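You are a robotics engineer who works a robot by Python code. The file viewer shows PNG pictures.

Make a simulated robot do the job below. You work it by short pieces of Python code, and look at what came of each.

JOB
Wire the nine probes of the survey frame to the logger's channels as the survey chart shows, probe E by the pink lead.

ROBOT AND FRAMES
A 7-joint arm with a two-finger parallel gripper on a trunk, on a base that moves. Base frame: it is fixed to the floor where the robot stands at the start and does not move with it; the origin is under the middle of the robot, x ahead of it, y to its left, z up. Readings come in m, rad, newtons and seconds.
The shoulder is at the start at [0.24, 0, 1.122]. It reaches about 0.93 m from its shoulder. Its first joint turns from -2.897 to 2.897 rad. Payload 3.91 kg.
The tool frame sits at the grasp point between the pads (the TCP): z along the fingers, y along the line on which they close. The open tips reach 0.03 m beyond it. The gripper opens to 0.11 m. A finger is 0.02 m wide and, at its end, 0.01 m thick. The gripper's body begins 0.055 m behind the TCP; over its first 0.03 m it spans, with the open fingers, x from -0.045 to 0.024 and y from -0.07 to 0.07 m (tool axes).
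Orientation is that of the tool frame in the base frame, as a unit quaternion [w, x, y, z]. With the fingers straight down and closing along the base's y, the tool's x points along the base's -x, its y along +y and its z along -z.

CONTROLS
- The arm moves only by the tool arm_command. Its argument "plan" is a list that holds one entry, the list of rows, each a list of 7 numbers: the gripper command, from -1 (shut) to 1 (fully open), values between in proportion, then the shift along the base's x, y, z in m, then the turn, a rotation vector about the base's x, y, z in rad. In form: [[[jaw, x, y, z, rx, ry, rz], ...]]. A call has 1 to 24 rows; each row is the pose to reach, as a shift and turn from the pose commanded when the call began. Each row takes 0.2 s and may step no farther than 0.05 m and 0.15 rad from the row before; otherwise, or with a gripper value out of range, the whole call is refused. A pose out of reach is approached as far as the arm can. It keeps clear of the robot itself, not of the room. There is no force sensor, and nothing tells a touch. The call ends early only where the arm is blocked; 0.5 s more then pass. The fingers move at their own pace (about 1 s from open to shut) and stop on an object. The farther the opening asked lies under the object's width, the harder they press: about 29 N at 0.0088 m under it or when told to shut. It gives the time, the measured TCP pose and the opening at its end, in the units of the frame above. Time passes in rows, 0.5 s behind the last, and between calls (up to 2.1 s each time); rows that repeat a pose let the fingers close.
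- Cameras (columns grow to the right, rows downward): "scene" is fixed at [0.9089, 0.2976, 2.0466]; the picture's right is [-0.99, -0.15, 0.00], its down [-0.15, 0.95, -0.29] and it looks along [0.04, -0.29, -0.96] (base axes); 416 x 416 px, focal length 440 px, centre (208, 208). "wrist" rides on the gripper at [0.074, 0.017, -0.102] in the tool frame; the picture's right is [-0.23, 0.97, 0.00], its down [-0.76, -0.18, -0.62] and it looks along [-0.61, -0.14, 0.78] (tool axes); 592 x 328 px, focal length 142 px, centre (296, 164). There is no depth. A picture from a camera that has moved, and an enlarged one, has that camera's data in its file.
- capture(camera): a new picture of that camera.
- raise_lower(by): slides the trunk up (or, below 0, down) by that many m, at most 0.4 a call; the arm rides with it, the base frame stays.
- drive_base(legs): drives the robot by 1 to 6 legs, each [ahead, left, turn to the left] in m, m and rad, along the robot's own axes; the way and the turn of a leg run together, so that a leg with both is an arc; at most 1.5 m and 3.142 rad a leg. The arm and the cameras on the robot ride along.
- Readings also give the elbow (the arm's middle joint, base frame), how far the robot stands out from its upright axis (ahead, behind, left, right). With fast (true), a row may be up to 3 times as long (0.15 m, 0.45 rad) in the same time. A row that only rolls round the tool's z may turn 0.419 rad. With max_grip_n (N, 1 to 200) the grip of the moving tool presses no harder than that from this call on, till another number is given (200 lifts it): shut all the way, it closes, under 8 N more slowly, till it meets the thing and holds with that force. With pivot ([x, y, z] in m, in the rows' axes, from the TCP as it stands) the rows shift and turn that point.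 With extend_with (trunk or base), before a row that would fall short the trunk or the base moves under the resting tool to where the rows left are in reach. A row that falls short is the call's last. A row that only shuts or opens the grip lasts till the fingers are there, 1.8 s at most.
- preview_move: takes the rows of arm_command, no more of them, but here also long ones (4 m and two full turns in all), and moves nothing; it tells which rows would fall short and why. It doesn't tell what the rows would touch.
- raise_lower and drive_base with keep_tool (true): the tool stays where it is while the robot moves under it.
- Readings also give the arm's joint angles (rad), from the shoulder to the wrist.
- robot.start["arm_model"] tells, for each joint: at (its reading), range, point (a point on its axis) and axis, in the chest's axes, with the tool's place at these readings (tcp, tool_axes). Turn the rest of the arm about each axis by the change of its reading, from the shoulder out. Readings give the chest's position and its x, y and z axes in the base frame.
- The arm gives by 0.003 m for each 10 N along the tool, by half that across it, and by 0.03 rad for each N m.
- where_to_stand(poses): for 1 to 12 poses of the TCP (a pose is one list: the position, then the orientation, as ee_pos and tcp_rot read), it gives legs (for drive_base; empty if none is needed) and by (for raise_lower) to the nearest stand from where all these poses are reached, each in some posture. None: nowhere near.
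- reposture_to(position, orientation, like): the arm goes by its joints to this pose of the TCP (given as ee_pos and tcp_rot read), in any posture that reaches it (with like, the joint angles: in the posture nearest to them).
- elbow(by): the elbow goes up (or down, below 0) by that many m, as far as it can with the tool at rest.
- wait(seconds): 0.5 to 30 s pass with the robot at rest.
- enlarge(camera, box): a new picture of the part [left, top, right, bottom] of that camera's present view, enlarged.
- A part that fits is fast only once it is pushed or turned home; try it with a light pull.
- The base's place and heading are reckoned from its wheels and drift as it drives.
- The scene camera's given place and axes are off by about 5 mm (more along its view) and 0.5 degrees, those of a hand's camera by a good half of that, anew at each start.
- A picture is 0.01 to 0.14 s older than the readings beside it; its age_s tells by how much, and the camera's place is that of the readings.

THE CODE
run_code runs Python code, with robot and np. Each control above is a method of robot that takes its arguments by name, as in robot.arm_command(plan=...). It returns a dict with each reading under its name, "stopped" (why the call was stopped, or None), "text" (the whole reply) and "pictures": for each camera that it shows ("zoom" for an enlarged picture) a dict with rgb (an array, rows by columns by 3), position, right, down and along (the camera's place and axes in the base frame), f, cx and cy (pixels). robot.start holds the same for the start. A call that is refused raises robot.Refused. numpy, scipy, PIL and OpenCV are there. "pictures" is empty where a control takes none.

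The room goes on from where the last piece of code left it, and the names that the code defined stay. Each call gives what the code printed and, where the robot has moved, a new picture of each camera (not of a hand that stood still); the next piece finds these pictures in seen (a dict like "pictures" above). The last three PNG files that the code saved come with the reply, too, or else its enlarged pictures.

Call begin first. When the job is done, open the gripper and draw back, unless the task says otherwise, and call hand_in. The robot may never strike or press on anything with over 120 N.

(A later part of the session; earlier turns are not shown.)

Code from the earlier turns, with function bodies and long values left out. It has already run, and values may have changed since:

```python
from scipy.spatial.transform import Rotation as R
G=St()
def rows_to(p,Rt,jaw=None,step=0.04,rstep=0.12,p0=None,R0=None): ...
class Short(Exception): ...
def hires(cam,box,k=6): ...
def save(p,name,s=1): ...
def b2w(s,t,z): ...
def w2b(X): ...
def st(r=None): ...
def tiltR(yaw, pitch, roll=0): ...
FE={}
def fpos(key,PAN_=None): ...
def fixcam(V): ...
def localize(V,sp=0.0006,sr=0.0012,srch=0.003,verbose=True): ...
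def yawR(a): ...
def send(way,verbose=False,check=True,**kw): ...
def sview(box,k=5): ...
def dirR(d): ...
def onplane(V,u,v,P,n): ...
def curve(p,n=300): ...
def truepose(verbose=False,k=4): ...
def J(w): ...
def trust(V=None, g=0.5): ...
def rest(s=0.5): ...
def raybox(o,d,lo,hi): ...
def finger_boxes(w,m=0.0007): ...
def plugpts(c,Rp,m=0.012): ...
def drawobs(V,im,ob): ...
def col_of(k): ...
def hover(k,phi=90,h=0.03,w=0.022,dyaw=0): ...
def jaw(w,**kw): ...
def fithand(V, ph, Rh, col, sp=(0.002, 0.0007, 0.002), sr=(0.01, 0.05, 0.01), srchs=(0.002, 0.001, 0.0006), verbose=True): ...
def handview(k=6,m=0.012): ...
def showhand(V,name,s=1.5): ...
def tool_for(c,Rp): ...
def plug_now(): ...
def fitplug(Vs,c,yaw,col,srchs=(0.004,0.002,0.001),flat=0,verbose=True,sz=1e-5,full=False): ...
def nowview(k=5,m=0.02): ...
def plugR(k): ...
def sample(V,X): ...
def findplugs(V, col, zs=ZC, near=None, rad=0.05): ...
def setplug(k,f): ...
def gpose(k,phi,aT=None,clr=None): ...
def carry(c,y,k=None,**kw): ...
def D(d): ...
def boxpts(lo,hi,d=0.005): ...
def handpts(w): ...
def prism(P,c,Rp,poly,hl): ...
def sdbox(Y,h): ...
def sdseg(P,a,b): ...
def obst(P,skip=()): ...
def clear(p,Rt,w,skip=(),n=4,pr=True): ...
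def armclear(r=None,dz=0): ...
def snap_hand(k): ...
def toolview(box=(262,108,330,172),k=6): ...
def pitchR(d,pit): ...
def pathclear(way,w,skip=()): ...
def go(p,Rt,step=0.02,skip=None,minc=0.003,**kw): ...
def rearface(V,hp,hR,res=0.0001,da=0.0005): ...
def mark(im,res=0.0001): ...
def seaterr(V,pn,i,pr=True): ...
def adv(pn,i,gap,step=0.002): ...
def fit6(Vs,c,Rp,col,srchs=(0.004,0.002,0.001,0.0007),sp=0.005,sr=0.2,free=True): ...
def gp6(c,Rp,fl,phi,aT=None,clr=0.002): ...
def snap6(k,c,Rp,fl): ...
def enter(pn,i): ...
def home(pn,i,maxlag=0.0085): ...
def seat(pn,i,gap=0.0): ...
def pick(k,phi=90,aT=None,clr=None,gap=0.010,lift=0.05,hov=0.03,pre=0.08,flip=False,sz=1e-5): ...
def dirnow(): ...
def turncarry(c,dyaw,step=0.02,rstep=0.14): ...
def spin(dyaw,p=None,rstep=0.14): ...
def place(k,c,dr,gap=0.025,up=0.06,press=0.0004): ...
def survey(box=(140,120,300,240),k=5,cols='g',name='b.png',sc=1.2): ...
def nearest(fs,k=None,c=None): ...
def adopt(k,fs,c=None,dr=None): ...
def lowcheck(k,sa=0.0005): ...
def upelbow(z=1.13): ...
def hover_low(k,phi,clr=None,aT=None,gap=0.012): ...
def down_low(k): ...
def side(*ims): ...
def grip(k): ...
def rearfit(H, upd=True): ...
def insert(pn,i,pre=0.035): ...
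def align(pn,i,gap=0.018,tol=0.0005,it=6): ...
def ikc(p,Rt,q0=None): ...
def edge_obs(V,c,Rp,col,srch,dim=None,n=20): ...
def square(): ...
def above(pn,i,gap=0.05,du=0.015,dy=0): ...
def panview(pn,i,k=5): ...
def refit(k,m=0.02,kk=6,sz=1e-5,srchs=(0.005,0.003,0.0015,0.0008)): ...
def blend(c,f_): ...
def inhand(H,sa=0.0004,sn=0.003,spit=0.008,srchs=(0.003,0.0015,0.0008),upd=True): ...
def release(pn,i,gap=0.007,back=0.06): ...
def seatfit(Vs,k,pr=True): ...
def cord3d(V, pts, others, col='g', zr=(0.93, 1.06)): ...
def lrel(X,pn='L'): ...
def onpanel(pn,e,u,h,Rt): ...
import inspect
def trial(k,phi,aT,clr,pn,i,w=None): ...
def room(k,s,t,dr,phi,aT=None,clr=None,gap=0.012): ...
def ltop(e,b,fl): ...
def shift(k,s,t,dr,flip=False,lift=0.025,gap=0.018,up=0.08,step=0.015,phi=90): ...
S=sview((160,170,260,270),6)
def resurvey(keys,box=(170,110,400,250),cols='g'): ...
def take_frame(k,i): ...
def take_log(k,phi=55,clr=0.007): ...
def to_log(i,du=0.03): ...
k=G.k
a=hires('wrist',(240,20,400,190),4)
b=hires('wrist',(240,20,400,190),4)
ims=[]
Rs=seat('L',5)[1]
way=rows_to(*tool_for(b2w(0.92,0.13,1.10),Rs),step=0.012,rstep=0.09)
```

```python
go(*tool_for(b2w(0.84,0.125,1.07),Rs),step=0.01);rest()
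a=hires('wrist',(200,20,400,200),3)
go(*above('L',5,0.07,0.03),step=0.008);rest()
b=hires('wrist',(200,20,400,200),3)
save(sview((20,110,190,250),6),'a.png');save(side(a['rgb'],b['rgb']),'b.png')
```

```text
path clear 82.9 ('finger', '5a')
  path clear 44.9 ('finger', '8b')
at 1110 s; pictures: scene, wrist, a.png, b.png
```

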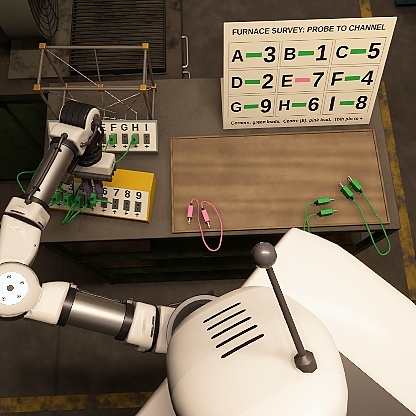

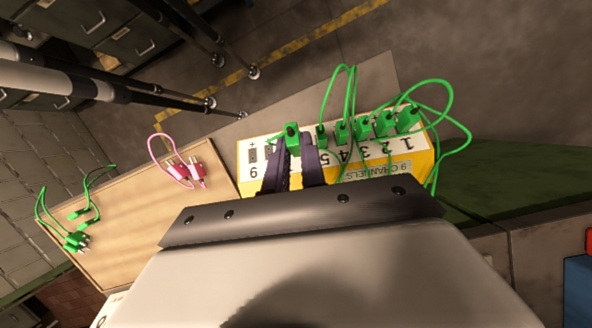

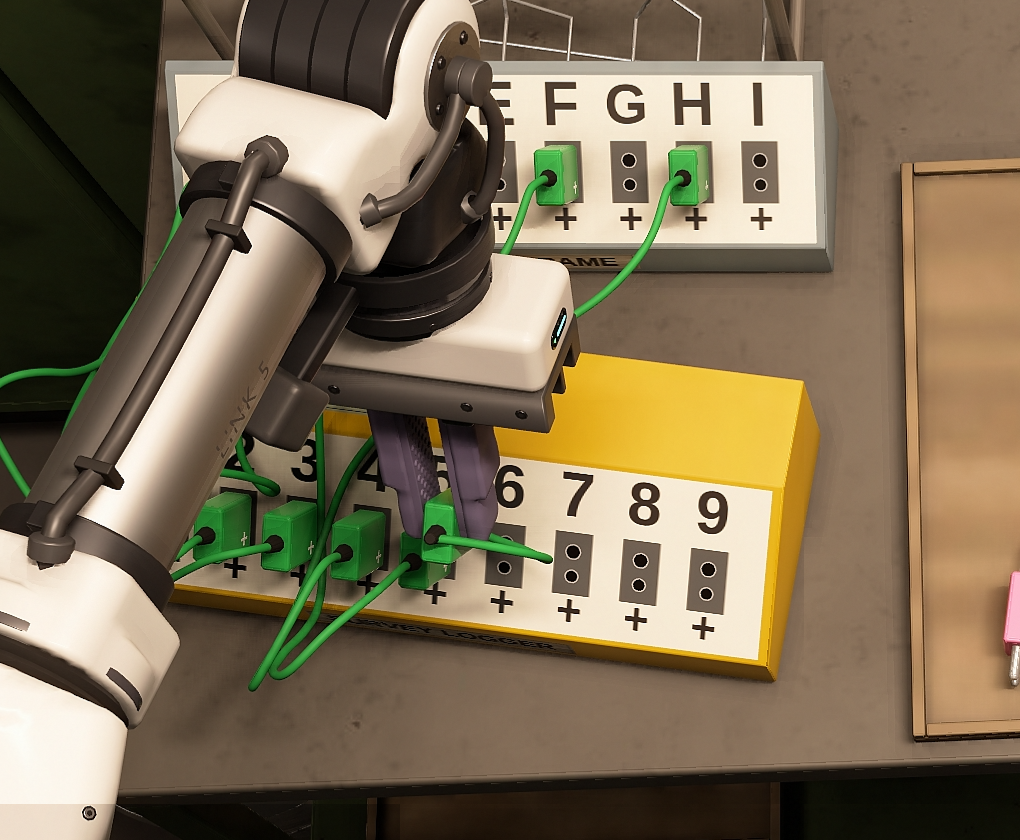

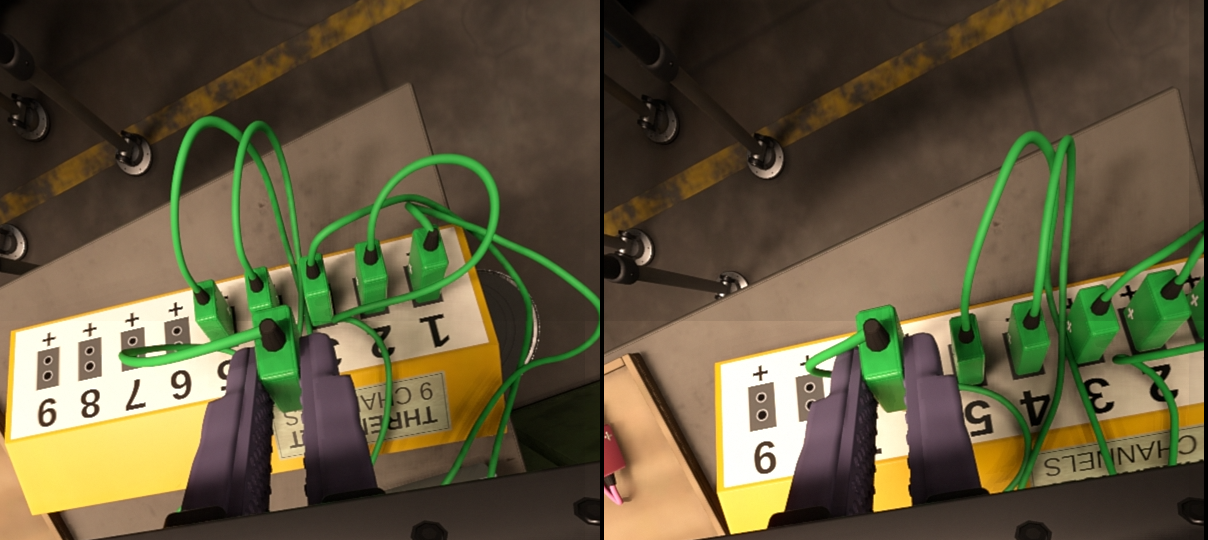

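```python
def wayto(c,Rp,step=0.012,rstep=0.10,minc=0.01):
    c0,R0=plug_now();rv=(Rp*R0.inv()).as_rotvec();n=int(max(1,np.ceil(np.linalg.norm(c-c0)/step),np.ceil(np.linalg.norm(rv)/rstep)))
    way=[(G.jaw,*tool_for(c0+(c-c0)*j/n,R.from_rotvec(rv*j/n)*R0)) for j in range(1,n+1)]
    if pathclear(way,G.last['width'],(G.k,))<minc: raise Short('clearance')
    send(way)
wayto(b2w(0.70,0.13,1.11),Rs)
R0=yawR(D(-45));c=b2w(0.53,0.19,1.09)
wayto(c,R0);rest();ims=[hires('wrist',(230,30,370,190),2)['rgb']]
for ro in(-90,-60,60,90):
    p,Rt=tool_for(c,R0*R.from_rotvec([np.radians(ro),0,0]));print(ro,end='');clear(p,Rt,0.012,(k,),n=2);ikc(p,Rt)
save(ims[0],'b.png',2);save(sview((100,110,290,250),5),'a.png')
```

```text
path clear 54.9 ('finger', '8b')
  path clear 119.0 ('finger', 'logger')
-90  clear [(49.6, 'flange', 'frame'), (51.3, 'flange', '5b')]
   ik [-0.44  1.22  1.41  1.6  -2.77 -1.45 -0.16] 0.0 [ 0.83 -0.12  1.04]
-60  clear [(65.6, 'body', 'frame'), (87.9, 'flange', 'frame')]
   ik [-0.46  1.37  1.34  1.72 -2.48 -1.41 -0.05] 0.0 [ 0.85 -0.12  1.1 ]
60  clear [(134.4, 'body', '3a'), (137.0, 'body', '3b')]
   ik [-0.48  1.93  1.56  2.57 -0.56 -1.35 -0.56] 0.0514 [ 0.84 -0.13  1.29]
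90  clear [(98.3, 'body', '3b'), (98.5, 'body', '3a')]
   ik [-0.21  1.95  2.02  2.57  0.11 -1.78 -0.55] 0.0549 [ 0.8  -0.05  1.28]
at 1116 s; pictures: scene, wrist, b.png, a.png
```

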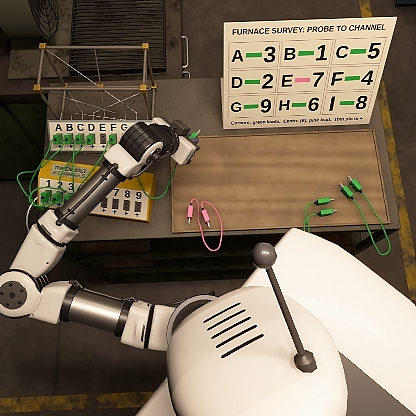

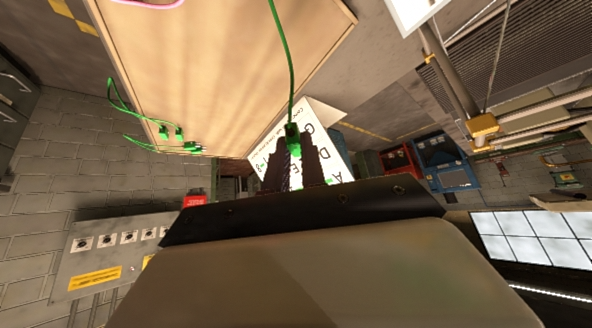

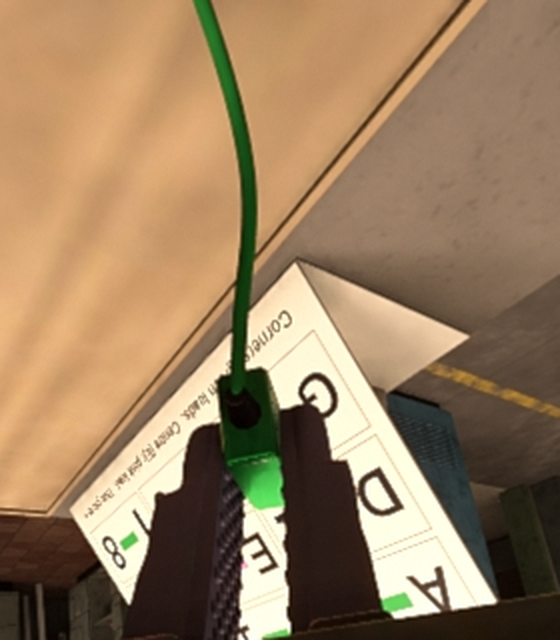

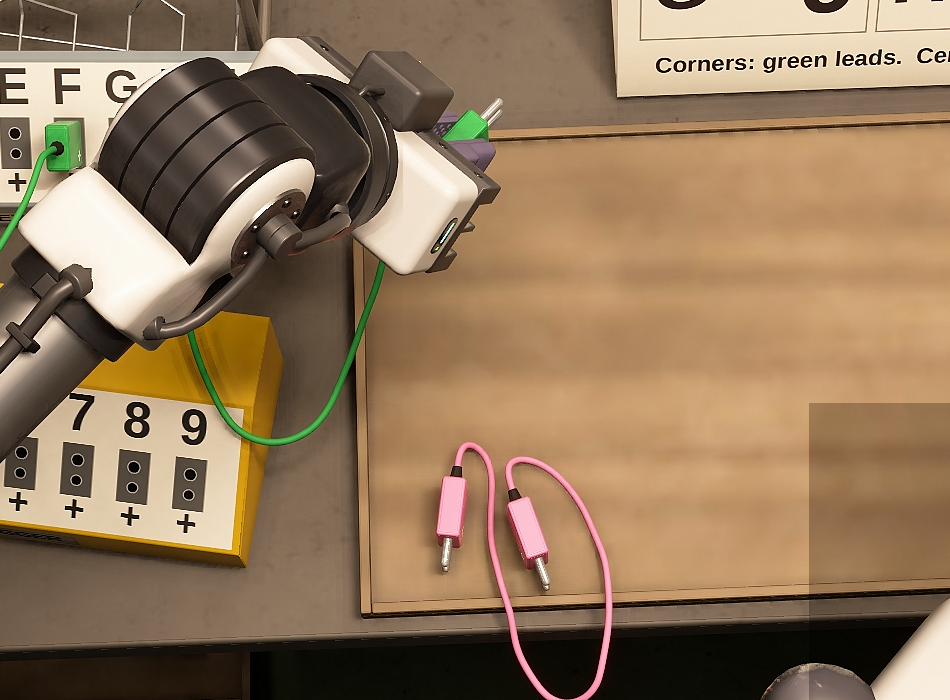

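```python
ims=[hires('wrist',(250,60,350,175),4)['rgb']]
for ro in(-70,0,35,0):
    wayto(c,R0*R.from_rotvec([np.radians(ro),0,0]));rest();ims.append(hires('wrist',(250,60,350,175),4)['rgb'])
    if ro==-70: save(sview((100,110,290,250),5),'a.png')
save(side(*ims),'b.png',0.75)
```

```text
path clear 60.6 ('body', 'frame')
  path clear 62.4 ('body', 'frame')
  path clear 142.1 ('body', 'frame')
  path clear 134.1 ('body', 'frame')
at 1128 s; pictures: scene, wrist, a.png, b.png
```

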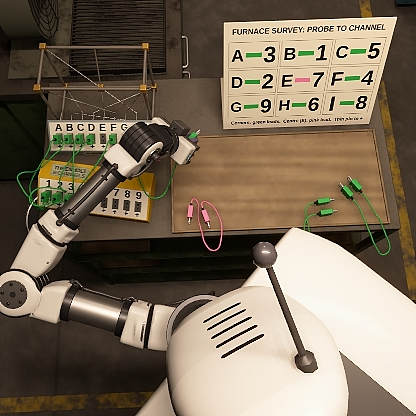

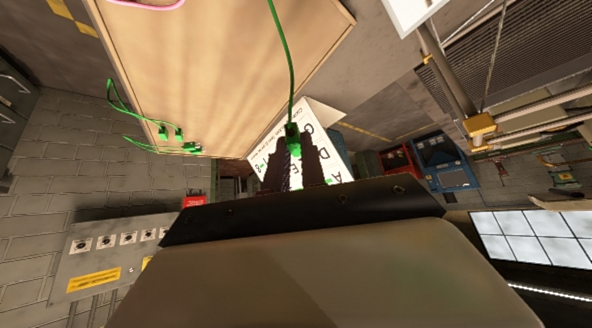

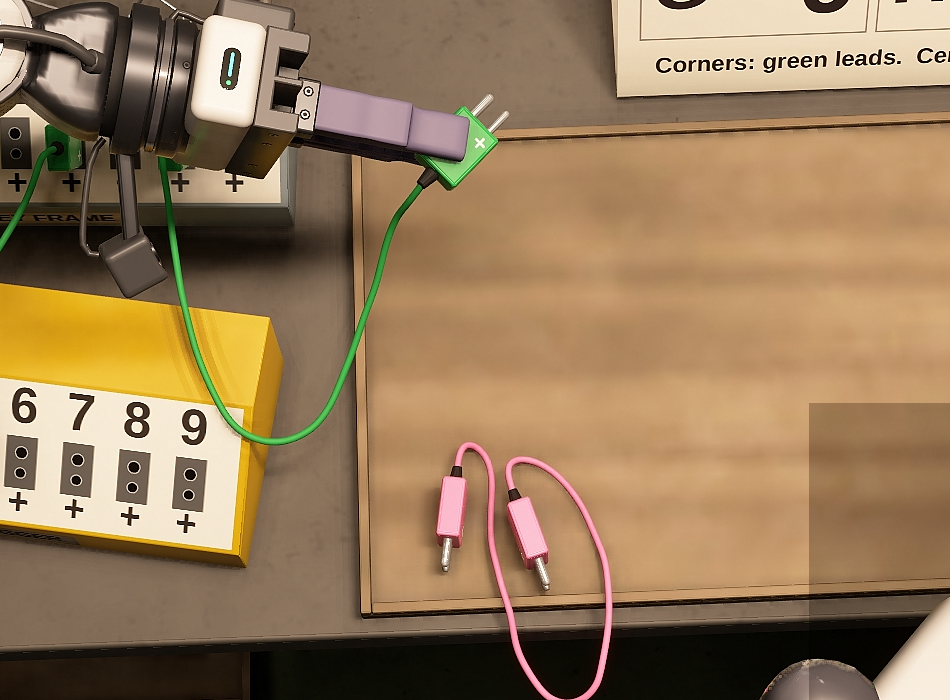

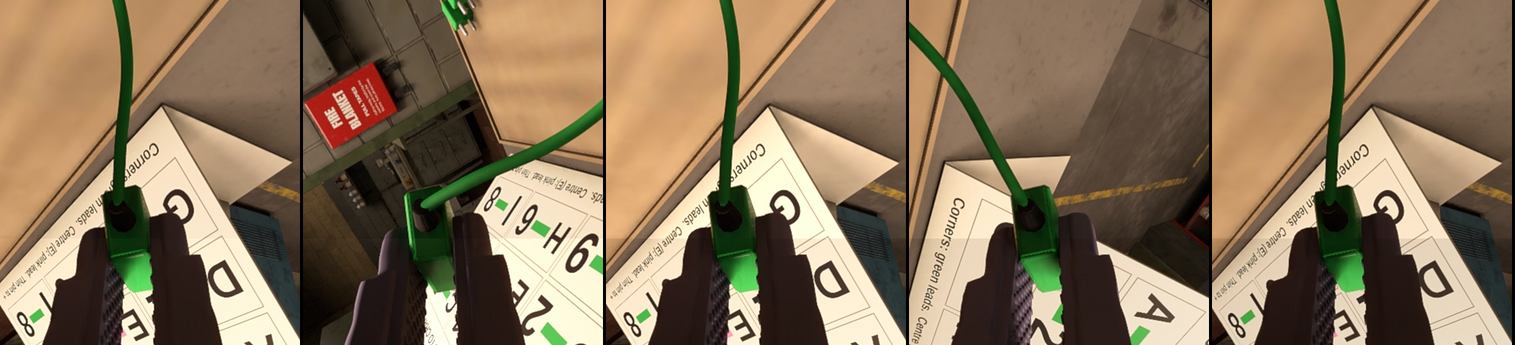

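```python
wayto(b2w(0.62,0.165,1.055),Rs)
c6,_=seat('L',5,0.05)
wayto(c6+Rs.apply([0,-0.045,0.025]),Rs,step=0.008);rest()
a=sview((70,150,170,235),6)
wayto(c6+Rs.apply([0,-0.012,0.004]),Rs,step=0.006);rest()
b=sview((70,150,170,235),6)
save(side(a['rgb'],b['rgb']),'a.png');save(hires('wrist',(230,80,360,200),6),'b.png')
```

```text
path clear 65.5 ('body', 'frame')
  path clear 49.0 ('finger', 'logger')
  path clear 25.6 ('finger', '8b')
at 1138 s; pictures: scene, wrist, a.png, b.png
```

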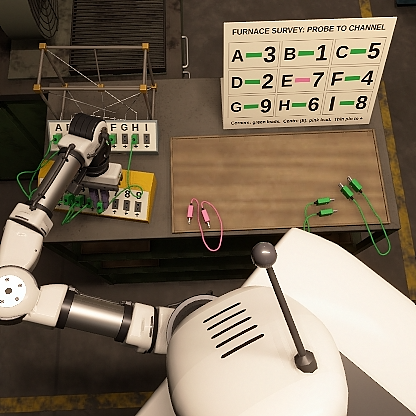

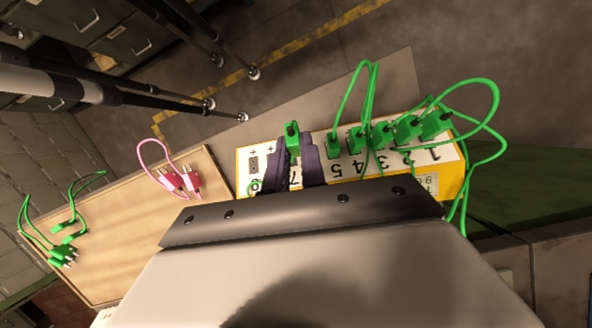

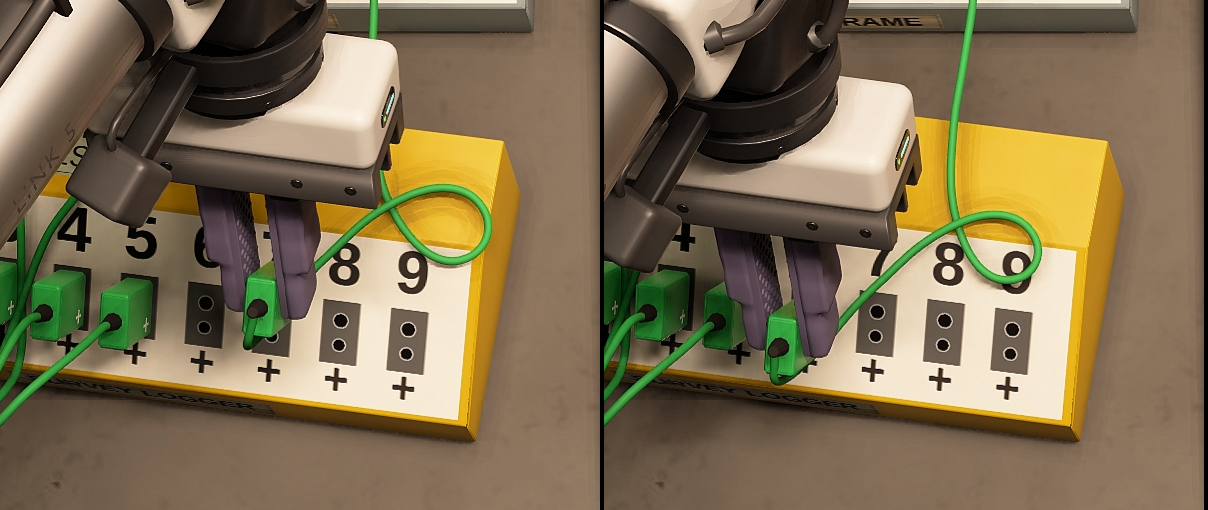

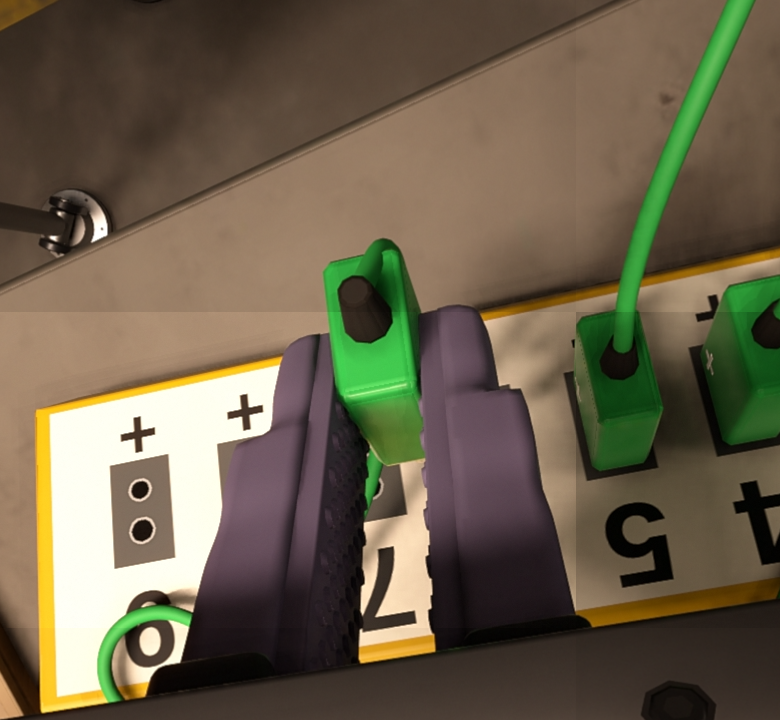

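```python
def rel6(y,u,gap): return seat('L',5,gap)[0]+Rs.apply([0,y,u])
wayto(rel6(0.0,-0.03,0.075),Rs,step=0.008)
wayto(rel6(0.0,-0.085,0.05),Rs,step=0.008);rest();print(w2b(plug_now()[0]))
a=sview((60,160,170,260),6);save(a,'a.png',1.5);save(hires('wrist',(230,80,360,200),6),'b.png')
```

```text
path clear 25.3 ('finger', '8b')
  path clear 34.2 ('body', '8b')
[ 0.7894 -0.0125  0.9674]
at 1142 s; pictures: scene, wrist, a.png, b.png
```

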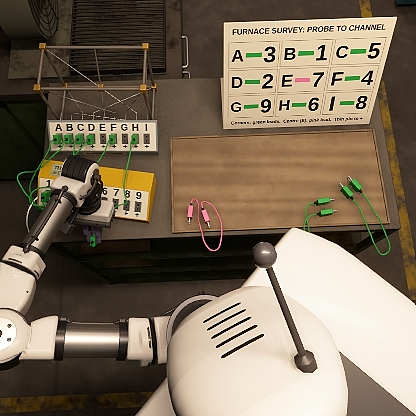

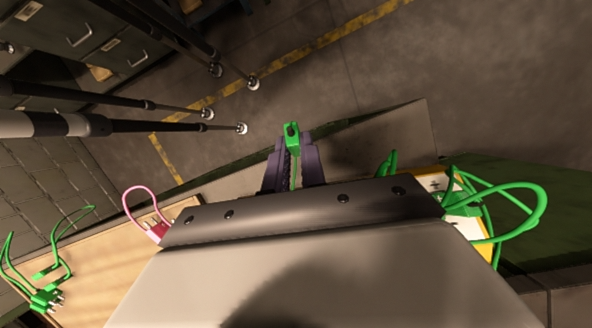

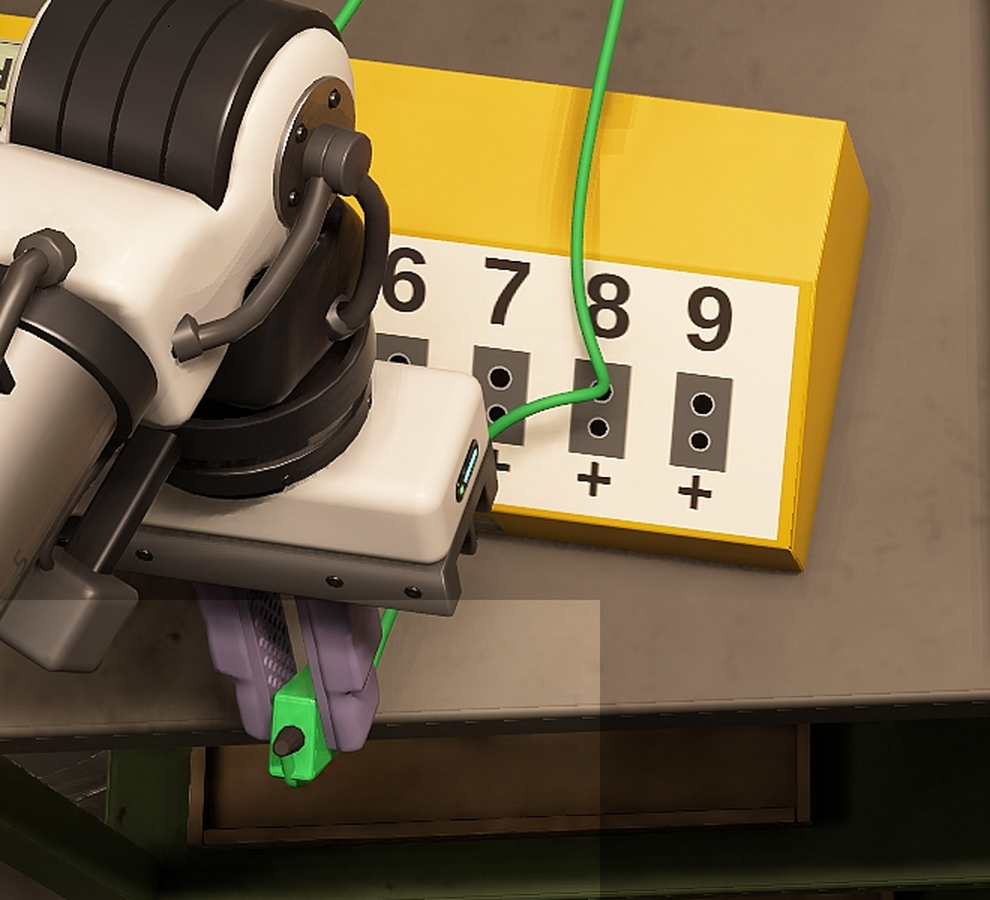

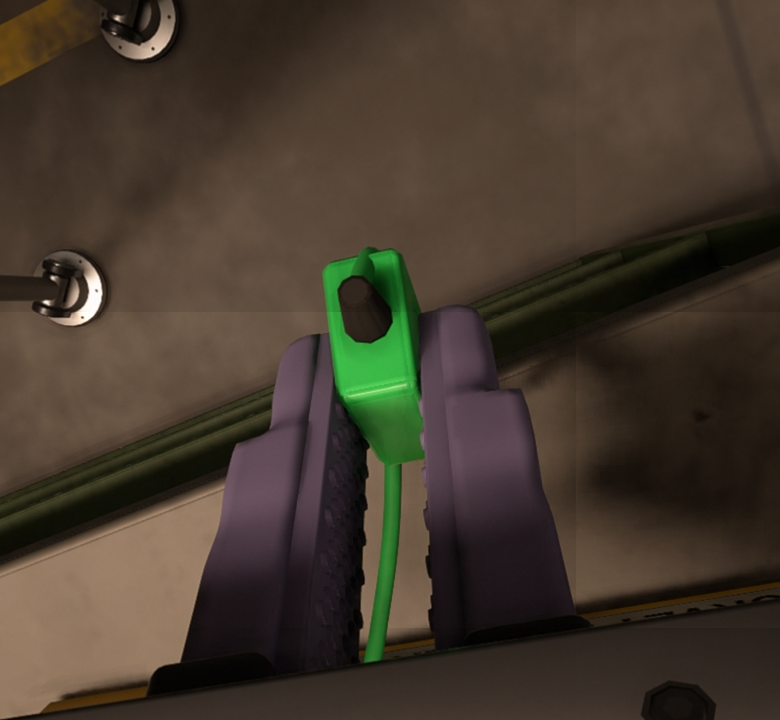

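```python
wayto(b2w(0.755,0.02,1.02),Rs,step=0.008);rest()
a=hires('wrist',(240,80,350,200),4)
Ry=yawR(np.radians(55))*Rs
wayto(b2w(0.745,0.02,1.02),Ry,step=0.008);rest();st()
b=hires('wrist',(240,80,350,200),4)
save(sview((60,160,170,260),6),'a.png',1.5);save(side(a['rgb'],b['rgb']),'b.png',1.2)
```

```text
path clear 39.2 ('body', '8b')
  path clear 56.1 ('finger', '8b')
tcp b [0.7546 0.0302 1.0446] elbow b [ 0.8662 -0.2604  1.2883] q [-0.871, 1.92, 1.635, 1.95, -2.231, -1.63, -0.967] w 0.0119 chest z 1.1655
at 1147 s; pictures: scene, wrist, a.png, b.png
```

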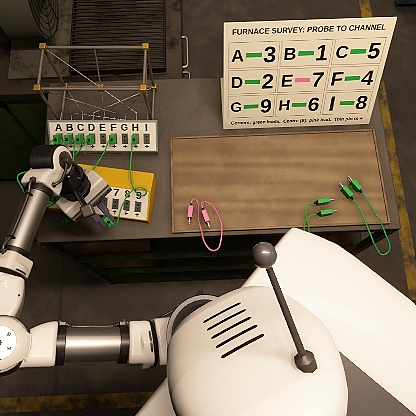

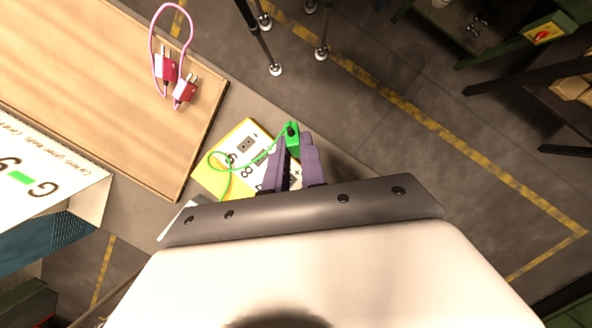

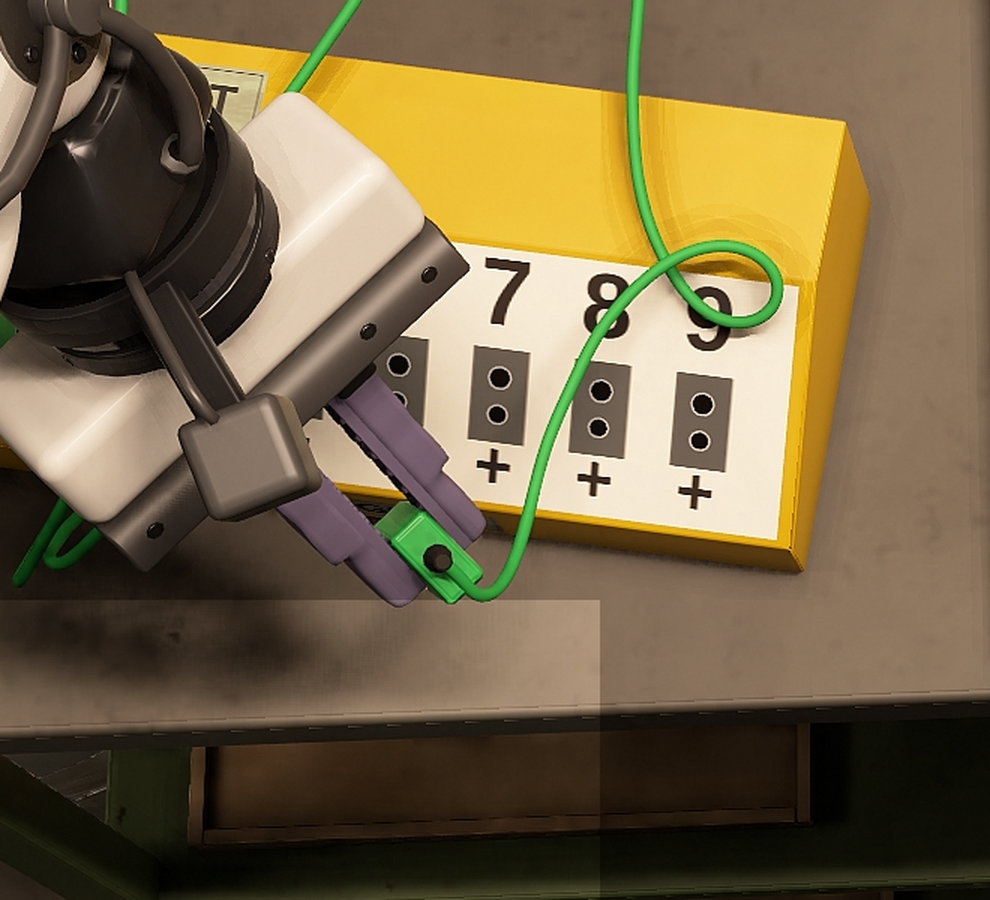

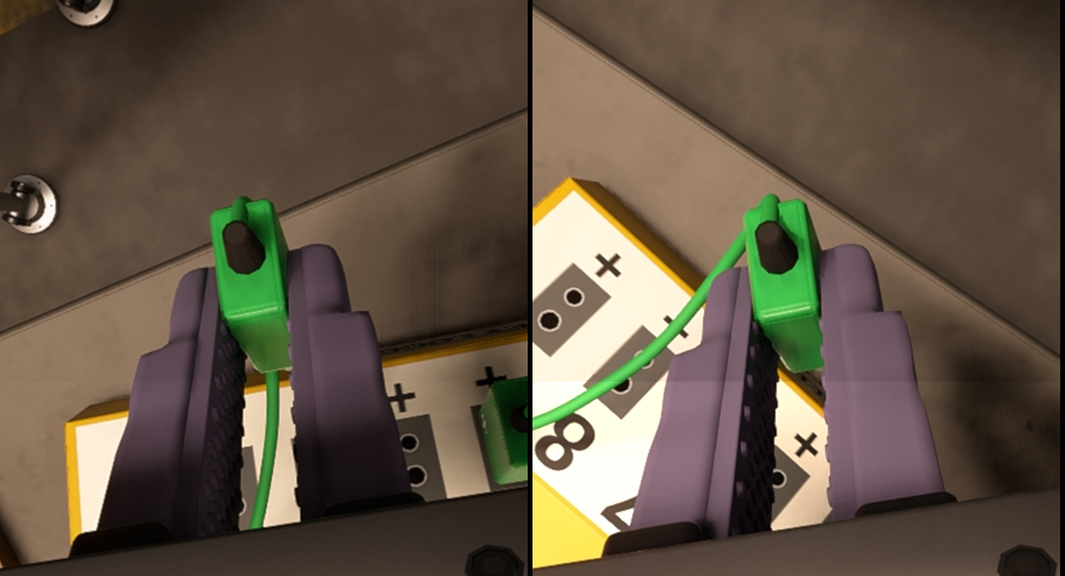

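```python
print(w2b(rel6(0,-0.04,0.02)),w2b(rel6(0,-0.03,0.022)))
wayto(rel6(-0.008,-0.045,0.028),yawR(np.radians(25))*Rs,step=0.006,minc=0.004);rest()
a=sview((75,170,160,245),6)
wayto(rel6(0.0,-0.035,0.022),Rs,step=0.004,rstep=0.07,minc=0.004);rest()
b=sview((75,170,160,245),6)
save(side(a['rgb'],b['rgb']),'a.png',1.2);save(hires('wrist',(230,80,360,200),6),'b.png')
```

```text
[0.7789 0.0404 0.9639] [0.7774 0.0479 0.9706]
  path clear 21.2 ('finger', '8b')
  path clear 4.1 ('finger', '8b')
at 1152 s; pictures: scene, wrist, a.png, b.png
```

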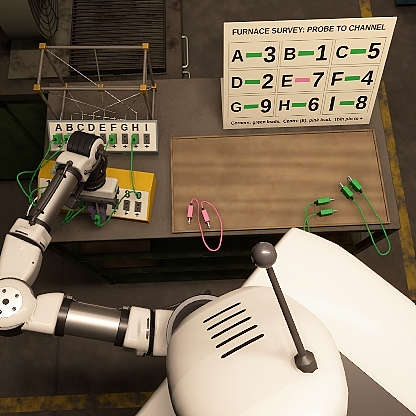

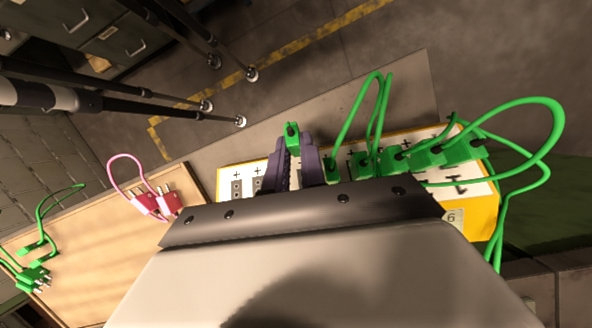

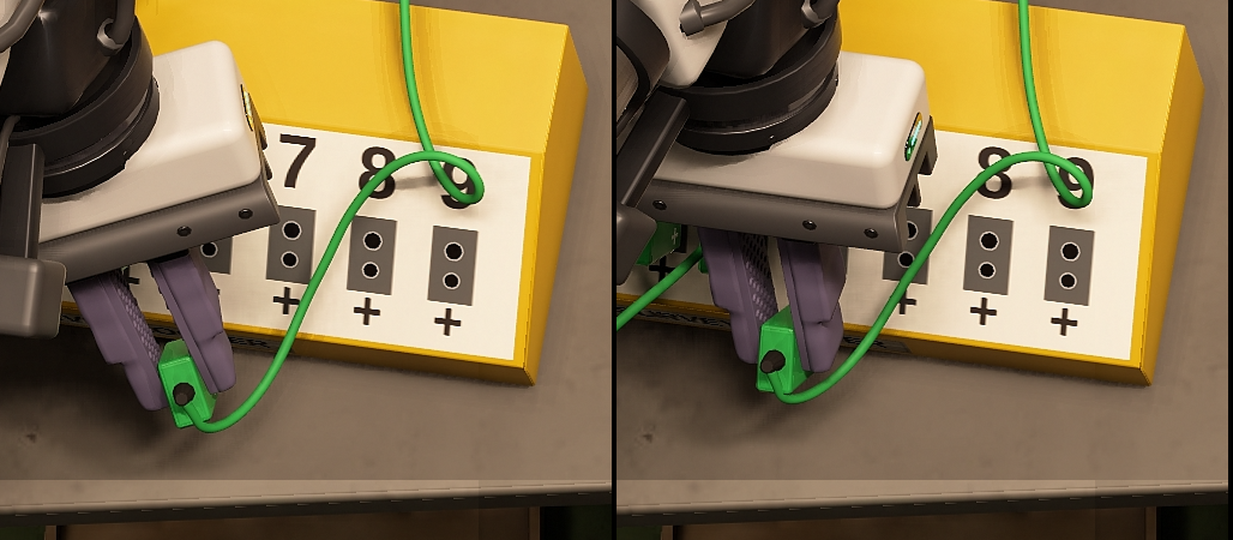

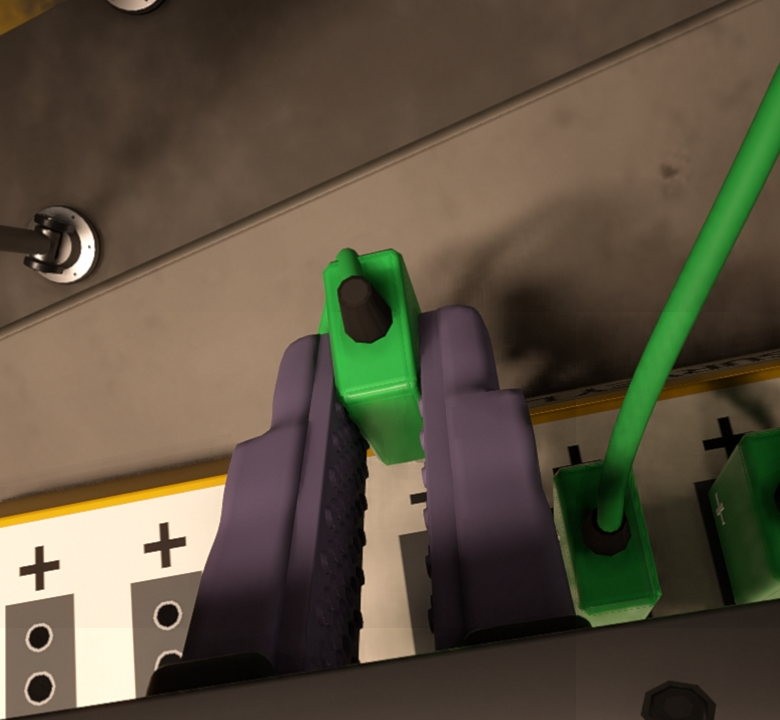

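```python
wayto(rel6(0,0,0.022),Rs,step=0.005,minc=0.002);rest()
H=toolview((255,100,335,185));im=inhand(H,sa=0.0002,spit=0.002,upd=False)
save(sview((75,170,160,245),6),'a.png',2);save(im,'b.png',1.5)
```

```text
path clear 4.0 ('finger', '8b')
  in hand: a -0.04 up -0.21 pitch 0.02 deg, edge bias 0.02 25
at 1155 s; pictures: scene, wrist, a.png, b.png
```

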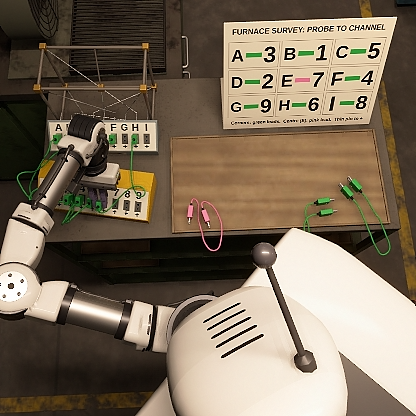

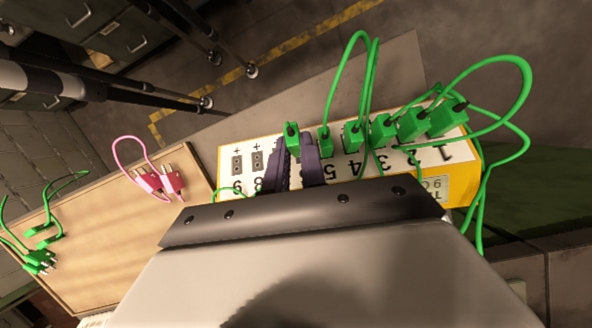

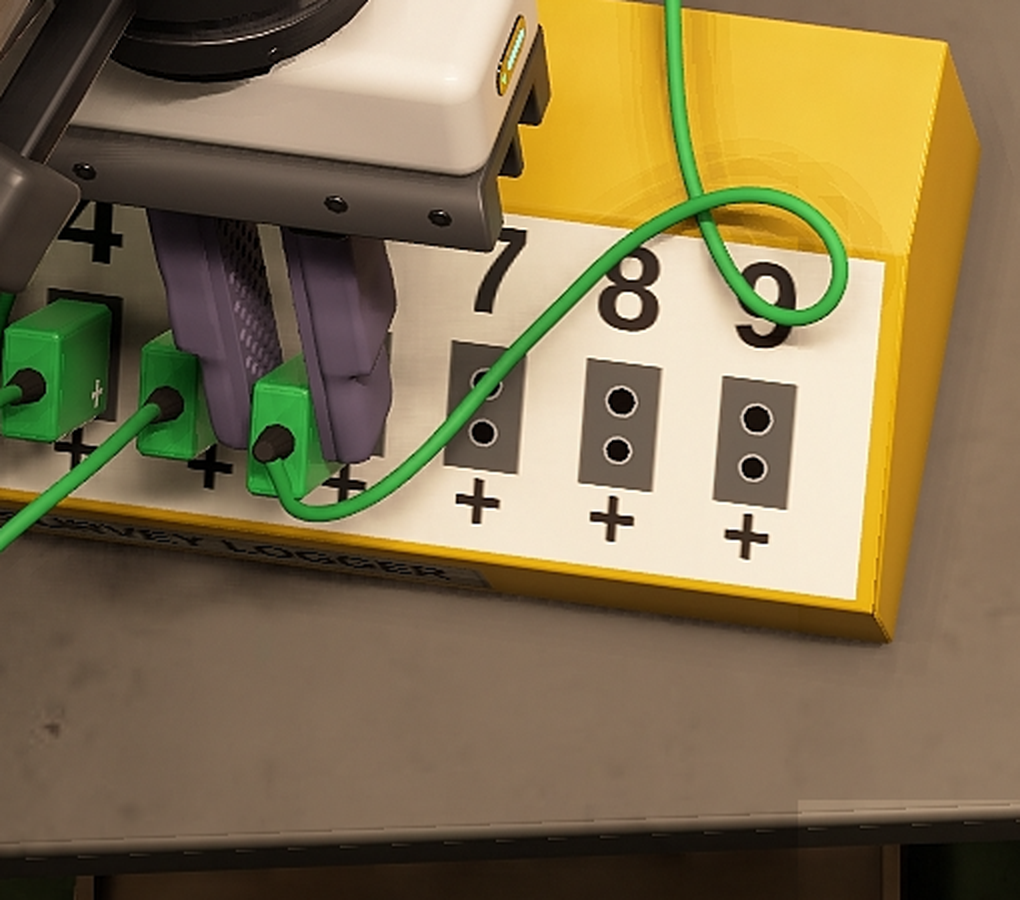

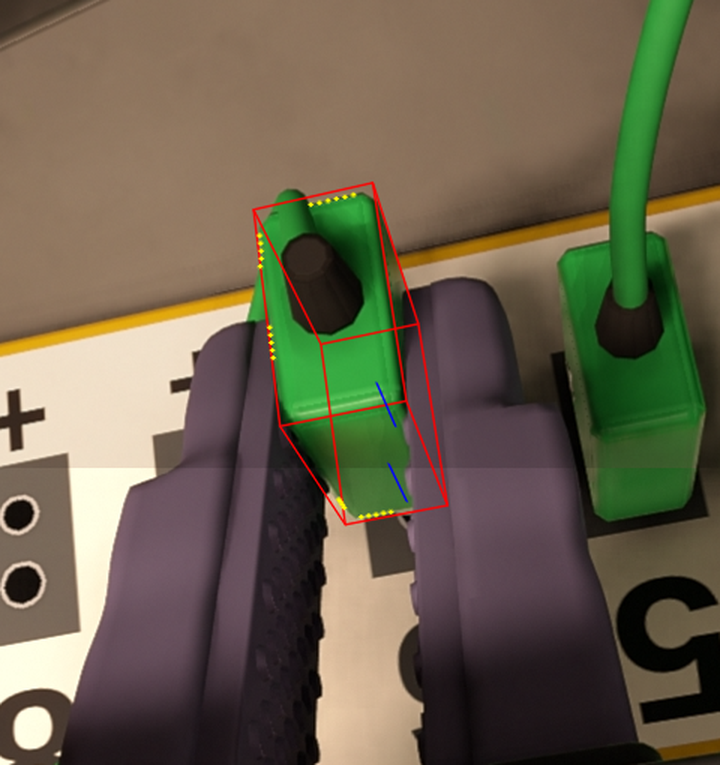

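```python
G.hp=G.hp+G.hR.apply([0,0,-0.0001])
print(insert('L',5,pre=0.02))
save(sview((75,170,160,245),6),'a.png',2)
```

```text
clear [(4.4, 'finger', 'logger'), (7.4, 'finger', '8b'), (31.6, 'finger', '5a')]
  path clear 7.4 ('finger', '8b')
  gap 19.81 tip y -1.01 u 0.79 rot [ 0.05 -0.05 -0.29] true-cmd [ 0.17 -0.8   0.76] n 6
  gap 19.05 tip y 0.10 u -0.02 rot [ 0.11 -0.05 -0.01] true-cmd [-1.07  0.06 -0.07] n 6
 cmd 14.0  gap 14.17 tip y 0.64 u 0.32 rot [ 0.25 -0.01  0.2 ] true-cmd [-0.17  0.38  0.31] n 6
 cmd 11.5  gap 13.23 tip y 0.03 u 0.16 rot [0.17 0.08 0.01] true-cmd [-1.7  -0.05  0.22] n 6
 cmd 9.0  gap 10.51 tip y -0.37 u 0.03 rot [0.25 0.05 0.1 ] true-cmd [-1.49 -0.55  0.07] n 6
 cmd 6.0  gap 6.93 tip y -0.32 u 0.12 rot [0.23 0.12 0.1 ] true-cmd [-0.88 -0.49  0.21] n 6
 cmd 3.0  gap 5.63 tip y -0.36 u 0.07 rot [0.17 0.38 0.09] true-cmd [-2.47 -0.5   0.37] n 6
 cmd 0.0  gap 4.52 tip y -0.34 u 0.10 rot [0.16 0.48 0.02] true-cmd [-4.32 -0.42  0.48] n 6
 cmd -3.0  gap 0.85 tip y -0.20 u 0.19 rot [0.16 0.44 0.1 ] true-cmd [-3.67 -0.34  0.54] n 7
 cmd -4.5  gap 0.44 tip y -0.25 u 0.10 rot [0.2  0.57 0.1 ] true-cmd [-4.7  -0.42  0.55] n 7
 cmd -6.0  gap 0.33 tip y -0.29 u 0.06 rot [0.2  0.67 0.04] true-cmd [-6.05 -0.41  0.58] n 7
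 cmd 1.8  gap 0.35 tip y -0.27 u 0.18 rot [ 0.21  0.11 -0.05] true-cmd [ 1.52 -0.32  0.27] n 8
  home at 0.33, holds: True
 cmd -3.7  gap 0.34 tip y -0.27 u 0.14 rot [ 0.17  0.35 -0.05] true-cmd [-3.86 -0.3   0.42] n 7
(np.float64(0.0003310730156554817), np.True_)
at 1164 s; pictures: scene, wrist, c.png, a.png
```

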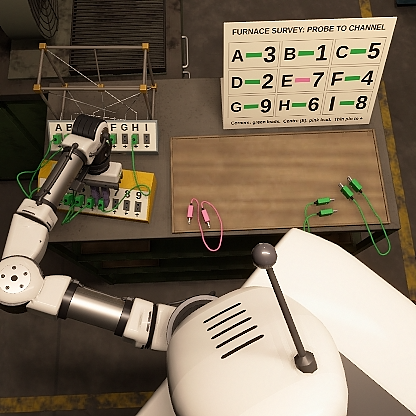

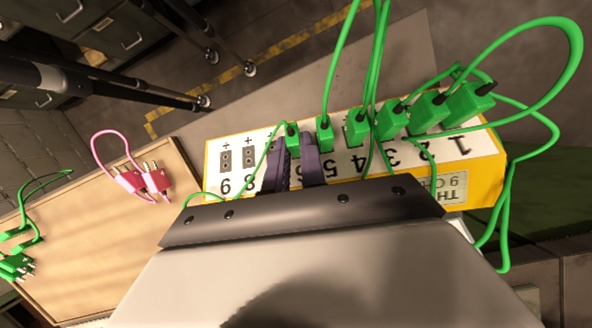

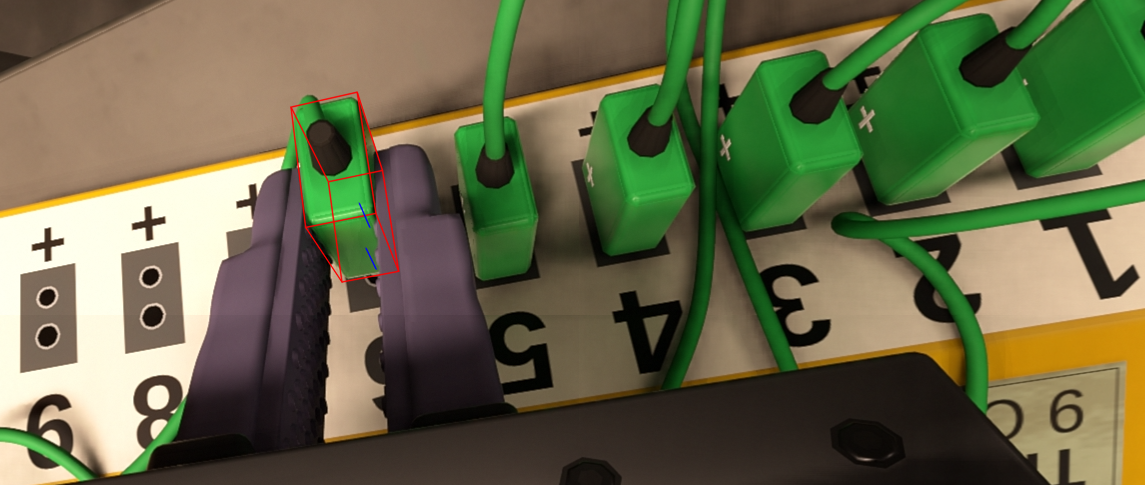

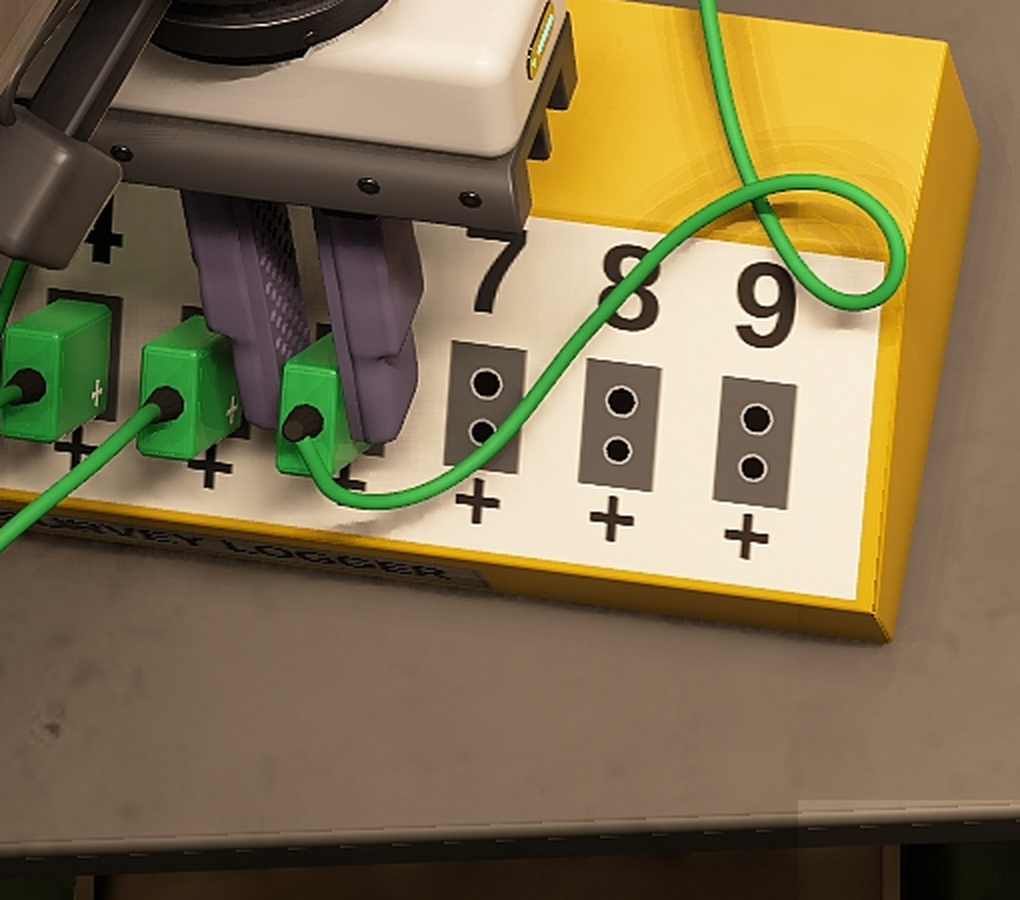

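```python
release('L',5,gap=0.006,back=0.07);G.k=None
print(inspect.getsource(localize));print(FE[:8],len(FE));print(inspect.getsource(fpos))
go(b2w(0.74,0.12,1.07),tiltR(-11,0),step=0.02,skip=());rest();trust()
W1=fixcam(hires('wrist',(200,10,400,150),5));print(localize(W1,sp=0.001,sr=0.001,verbose=False));save(W1,'b.png')
go(b2w(0.84,0.14,1.09),tiltR(-11,0),step=0.02,skip=());rest();trust()
W2=fixcam(hires('wrist',(160,10,360,150),5));print(localize(W2,sp=0.001,sr=0.001,verbose=False));save(W2,'c.png')
S=sview((75,140,175,245),6);save(S,'a.png',1.5)
```

```text
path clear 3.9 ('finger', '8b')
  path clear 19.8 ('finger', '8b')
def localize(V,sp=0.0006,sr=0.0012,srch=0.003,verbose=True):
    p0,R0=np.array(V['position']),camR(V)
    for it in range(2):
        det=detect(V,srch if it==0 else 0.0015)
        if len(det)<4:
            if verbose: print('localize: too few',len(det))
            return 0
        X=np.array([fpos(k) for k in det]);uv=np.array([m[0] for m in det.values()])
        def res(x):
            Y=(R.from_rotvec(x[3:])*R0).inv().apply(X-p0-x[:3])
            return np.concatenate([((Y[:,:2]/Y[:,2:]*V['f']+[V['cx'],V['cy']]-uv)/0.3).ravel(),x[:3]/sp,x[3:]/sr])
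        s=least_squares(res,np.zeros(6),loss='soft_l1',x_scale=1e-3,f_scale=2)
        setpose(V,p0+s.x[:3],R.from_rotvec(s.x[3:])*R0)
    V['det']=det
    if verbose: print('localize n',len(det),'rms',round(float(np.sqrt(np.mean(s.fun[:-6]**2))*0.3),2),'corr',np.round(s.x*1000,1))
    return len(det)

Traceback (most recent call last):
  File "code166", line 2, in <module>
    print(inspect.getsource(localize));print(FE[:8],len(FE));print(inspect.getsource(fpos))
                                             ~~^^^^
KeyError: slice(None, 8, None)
at 1167 s; pictures: scene, wrist
```

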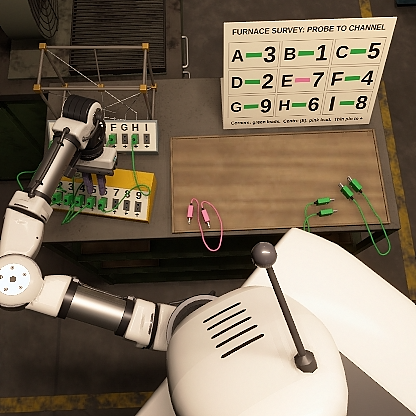

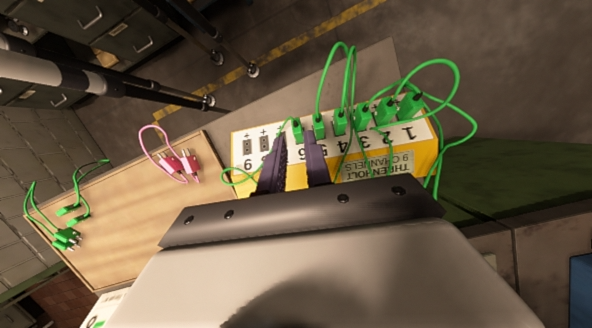

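```python
print(list(FE.items())[:5],len(FE))
go(b2w(0.74,0.13,1.06),tiltR(-11,0),step=0.02,skip=());rest();trust()
W1=fixcam(hires('wrist',(200,10,400,150),5));print(localize(W1,sp=0.001,sr=0.001,verbose=False));save(W1,'b.png')
go(b2w(0.84,0.14,1.09),tiltR(-11,0),step=0.02,skip=());rest();trust()
W2=fixcam(hires('wrist',(160,10,360,150),5));print(localize(W2,sp=0.001,sr=0.001,verbose=False));save(W2,'c.png')
S=sview((75,140,175,245),6);save(S,'a.png',1.5)
```

```text
[(('L', 0, 'hi'), array([-0.1198,  0.0055])), (('L', 0, 'lo'), array([-0.1198, -0.0055])), (('L', 0, 'plus'), array([-0.1198, -0.021 ])), (('L', 0, 'g'), array([-0.1203,  0.0309])), (('L', 1, 'hi'), array([-0.0898,  0.0055]))] 72
  path clear 46.5 ('finger', '6a')
11
  path clear 58.9 ('finger', 'logger')
13
at 1171 s; pictures: scene, wrist, b.png, c.png, a.png
```

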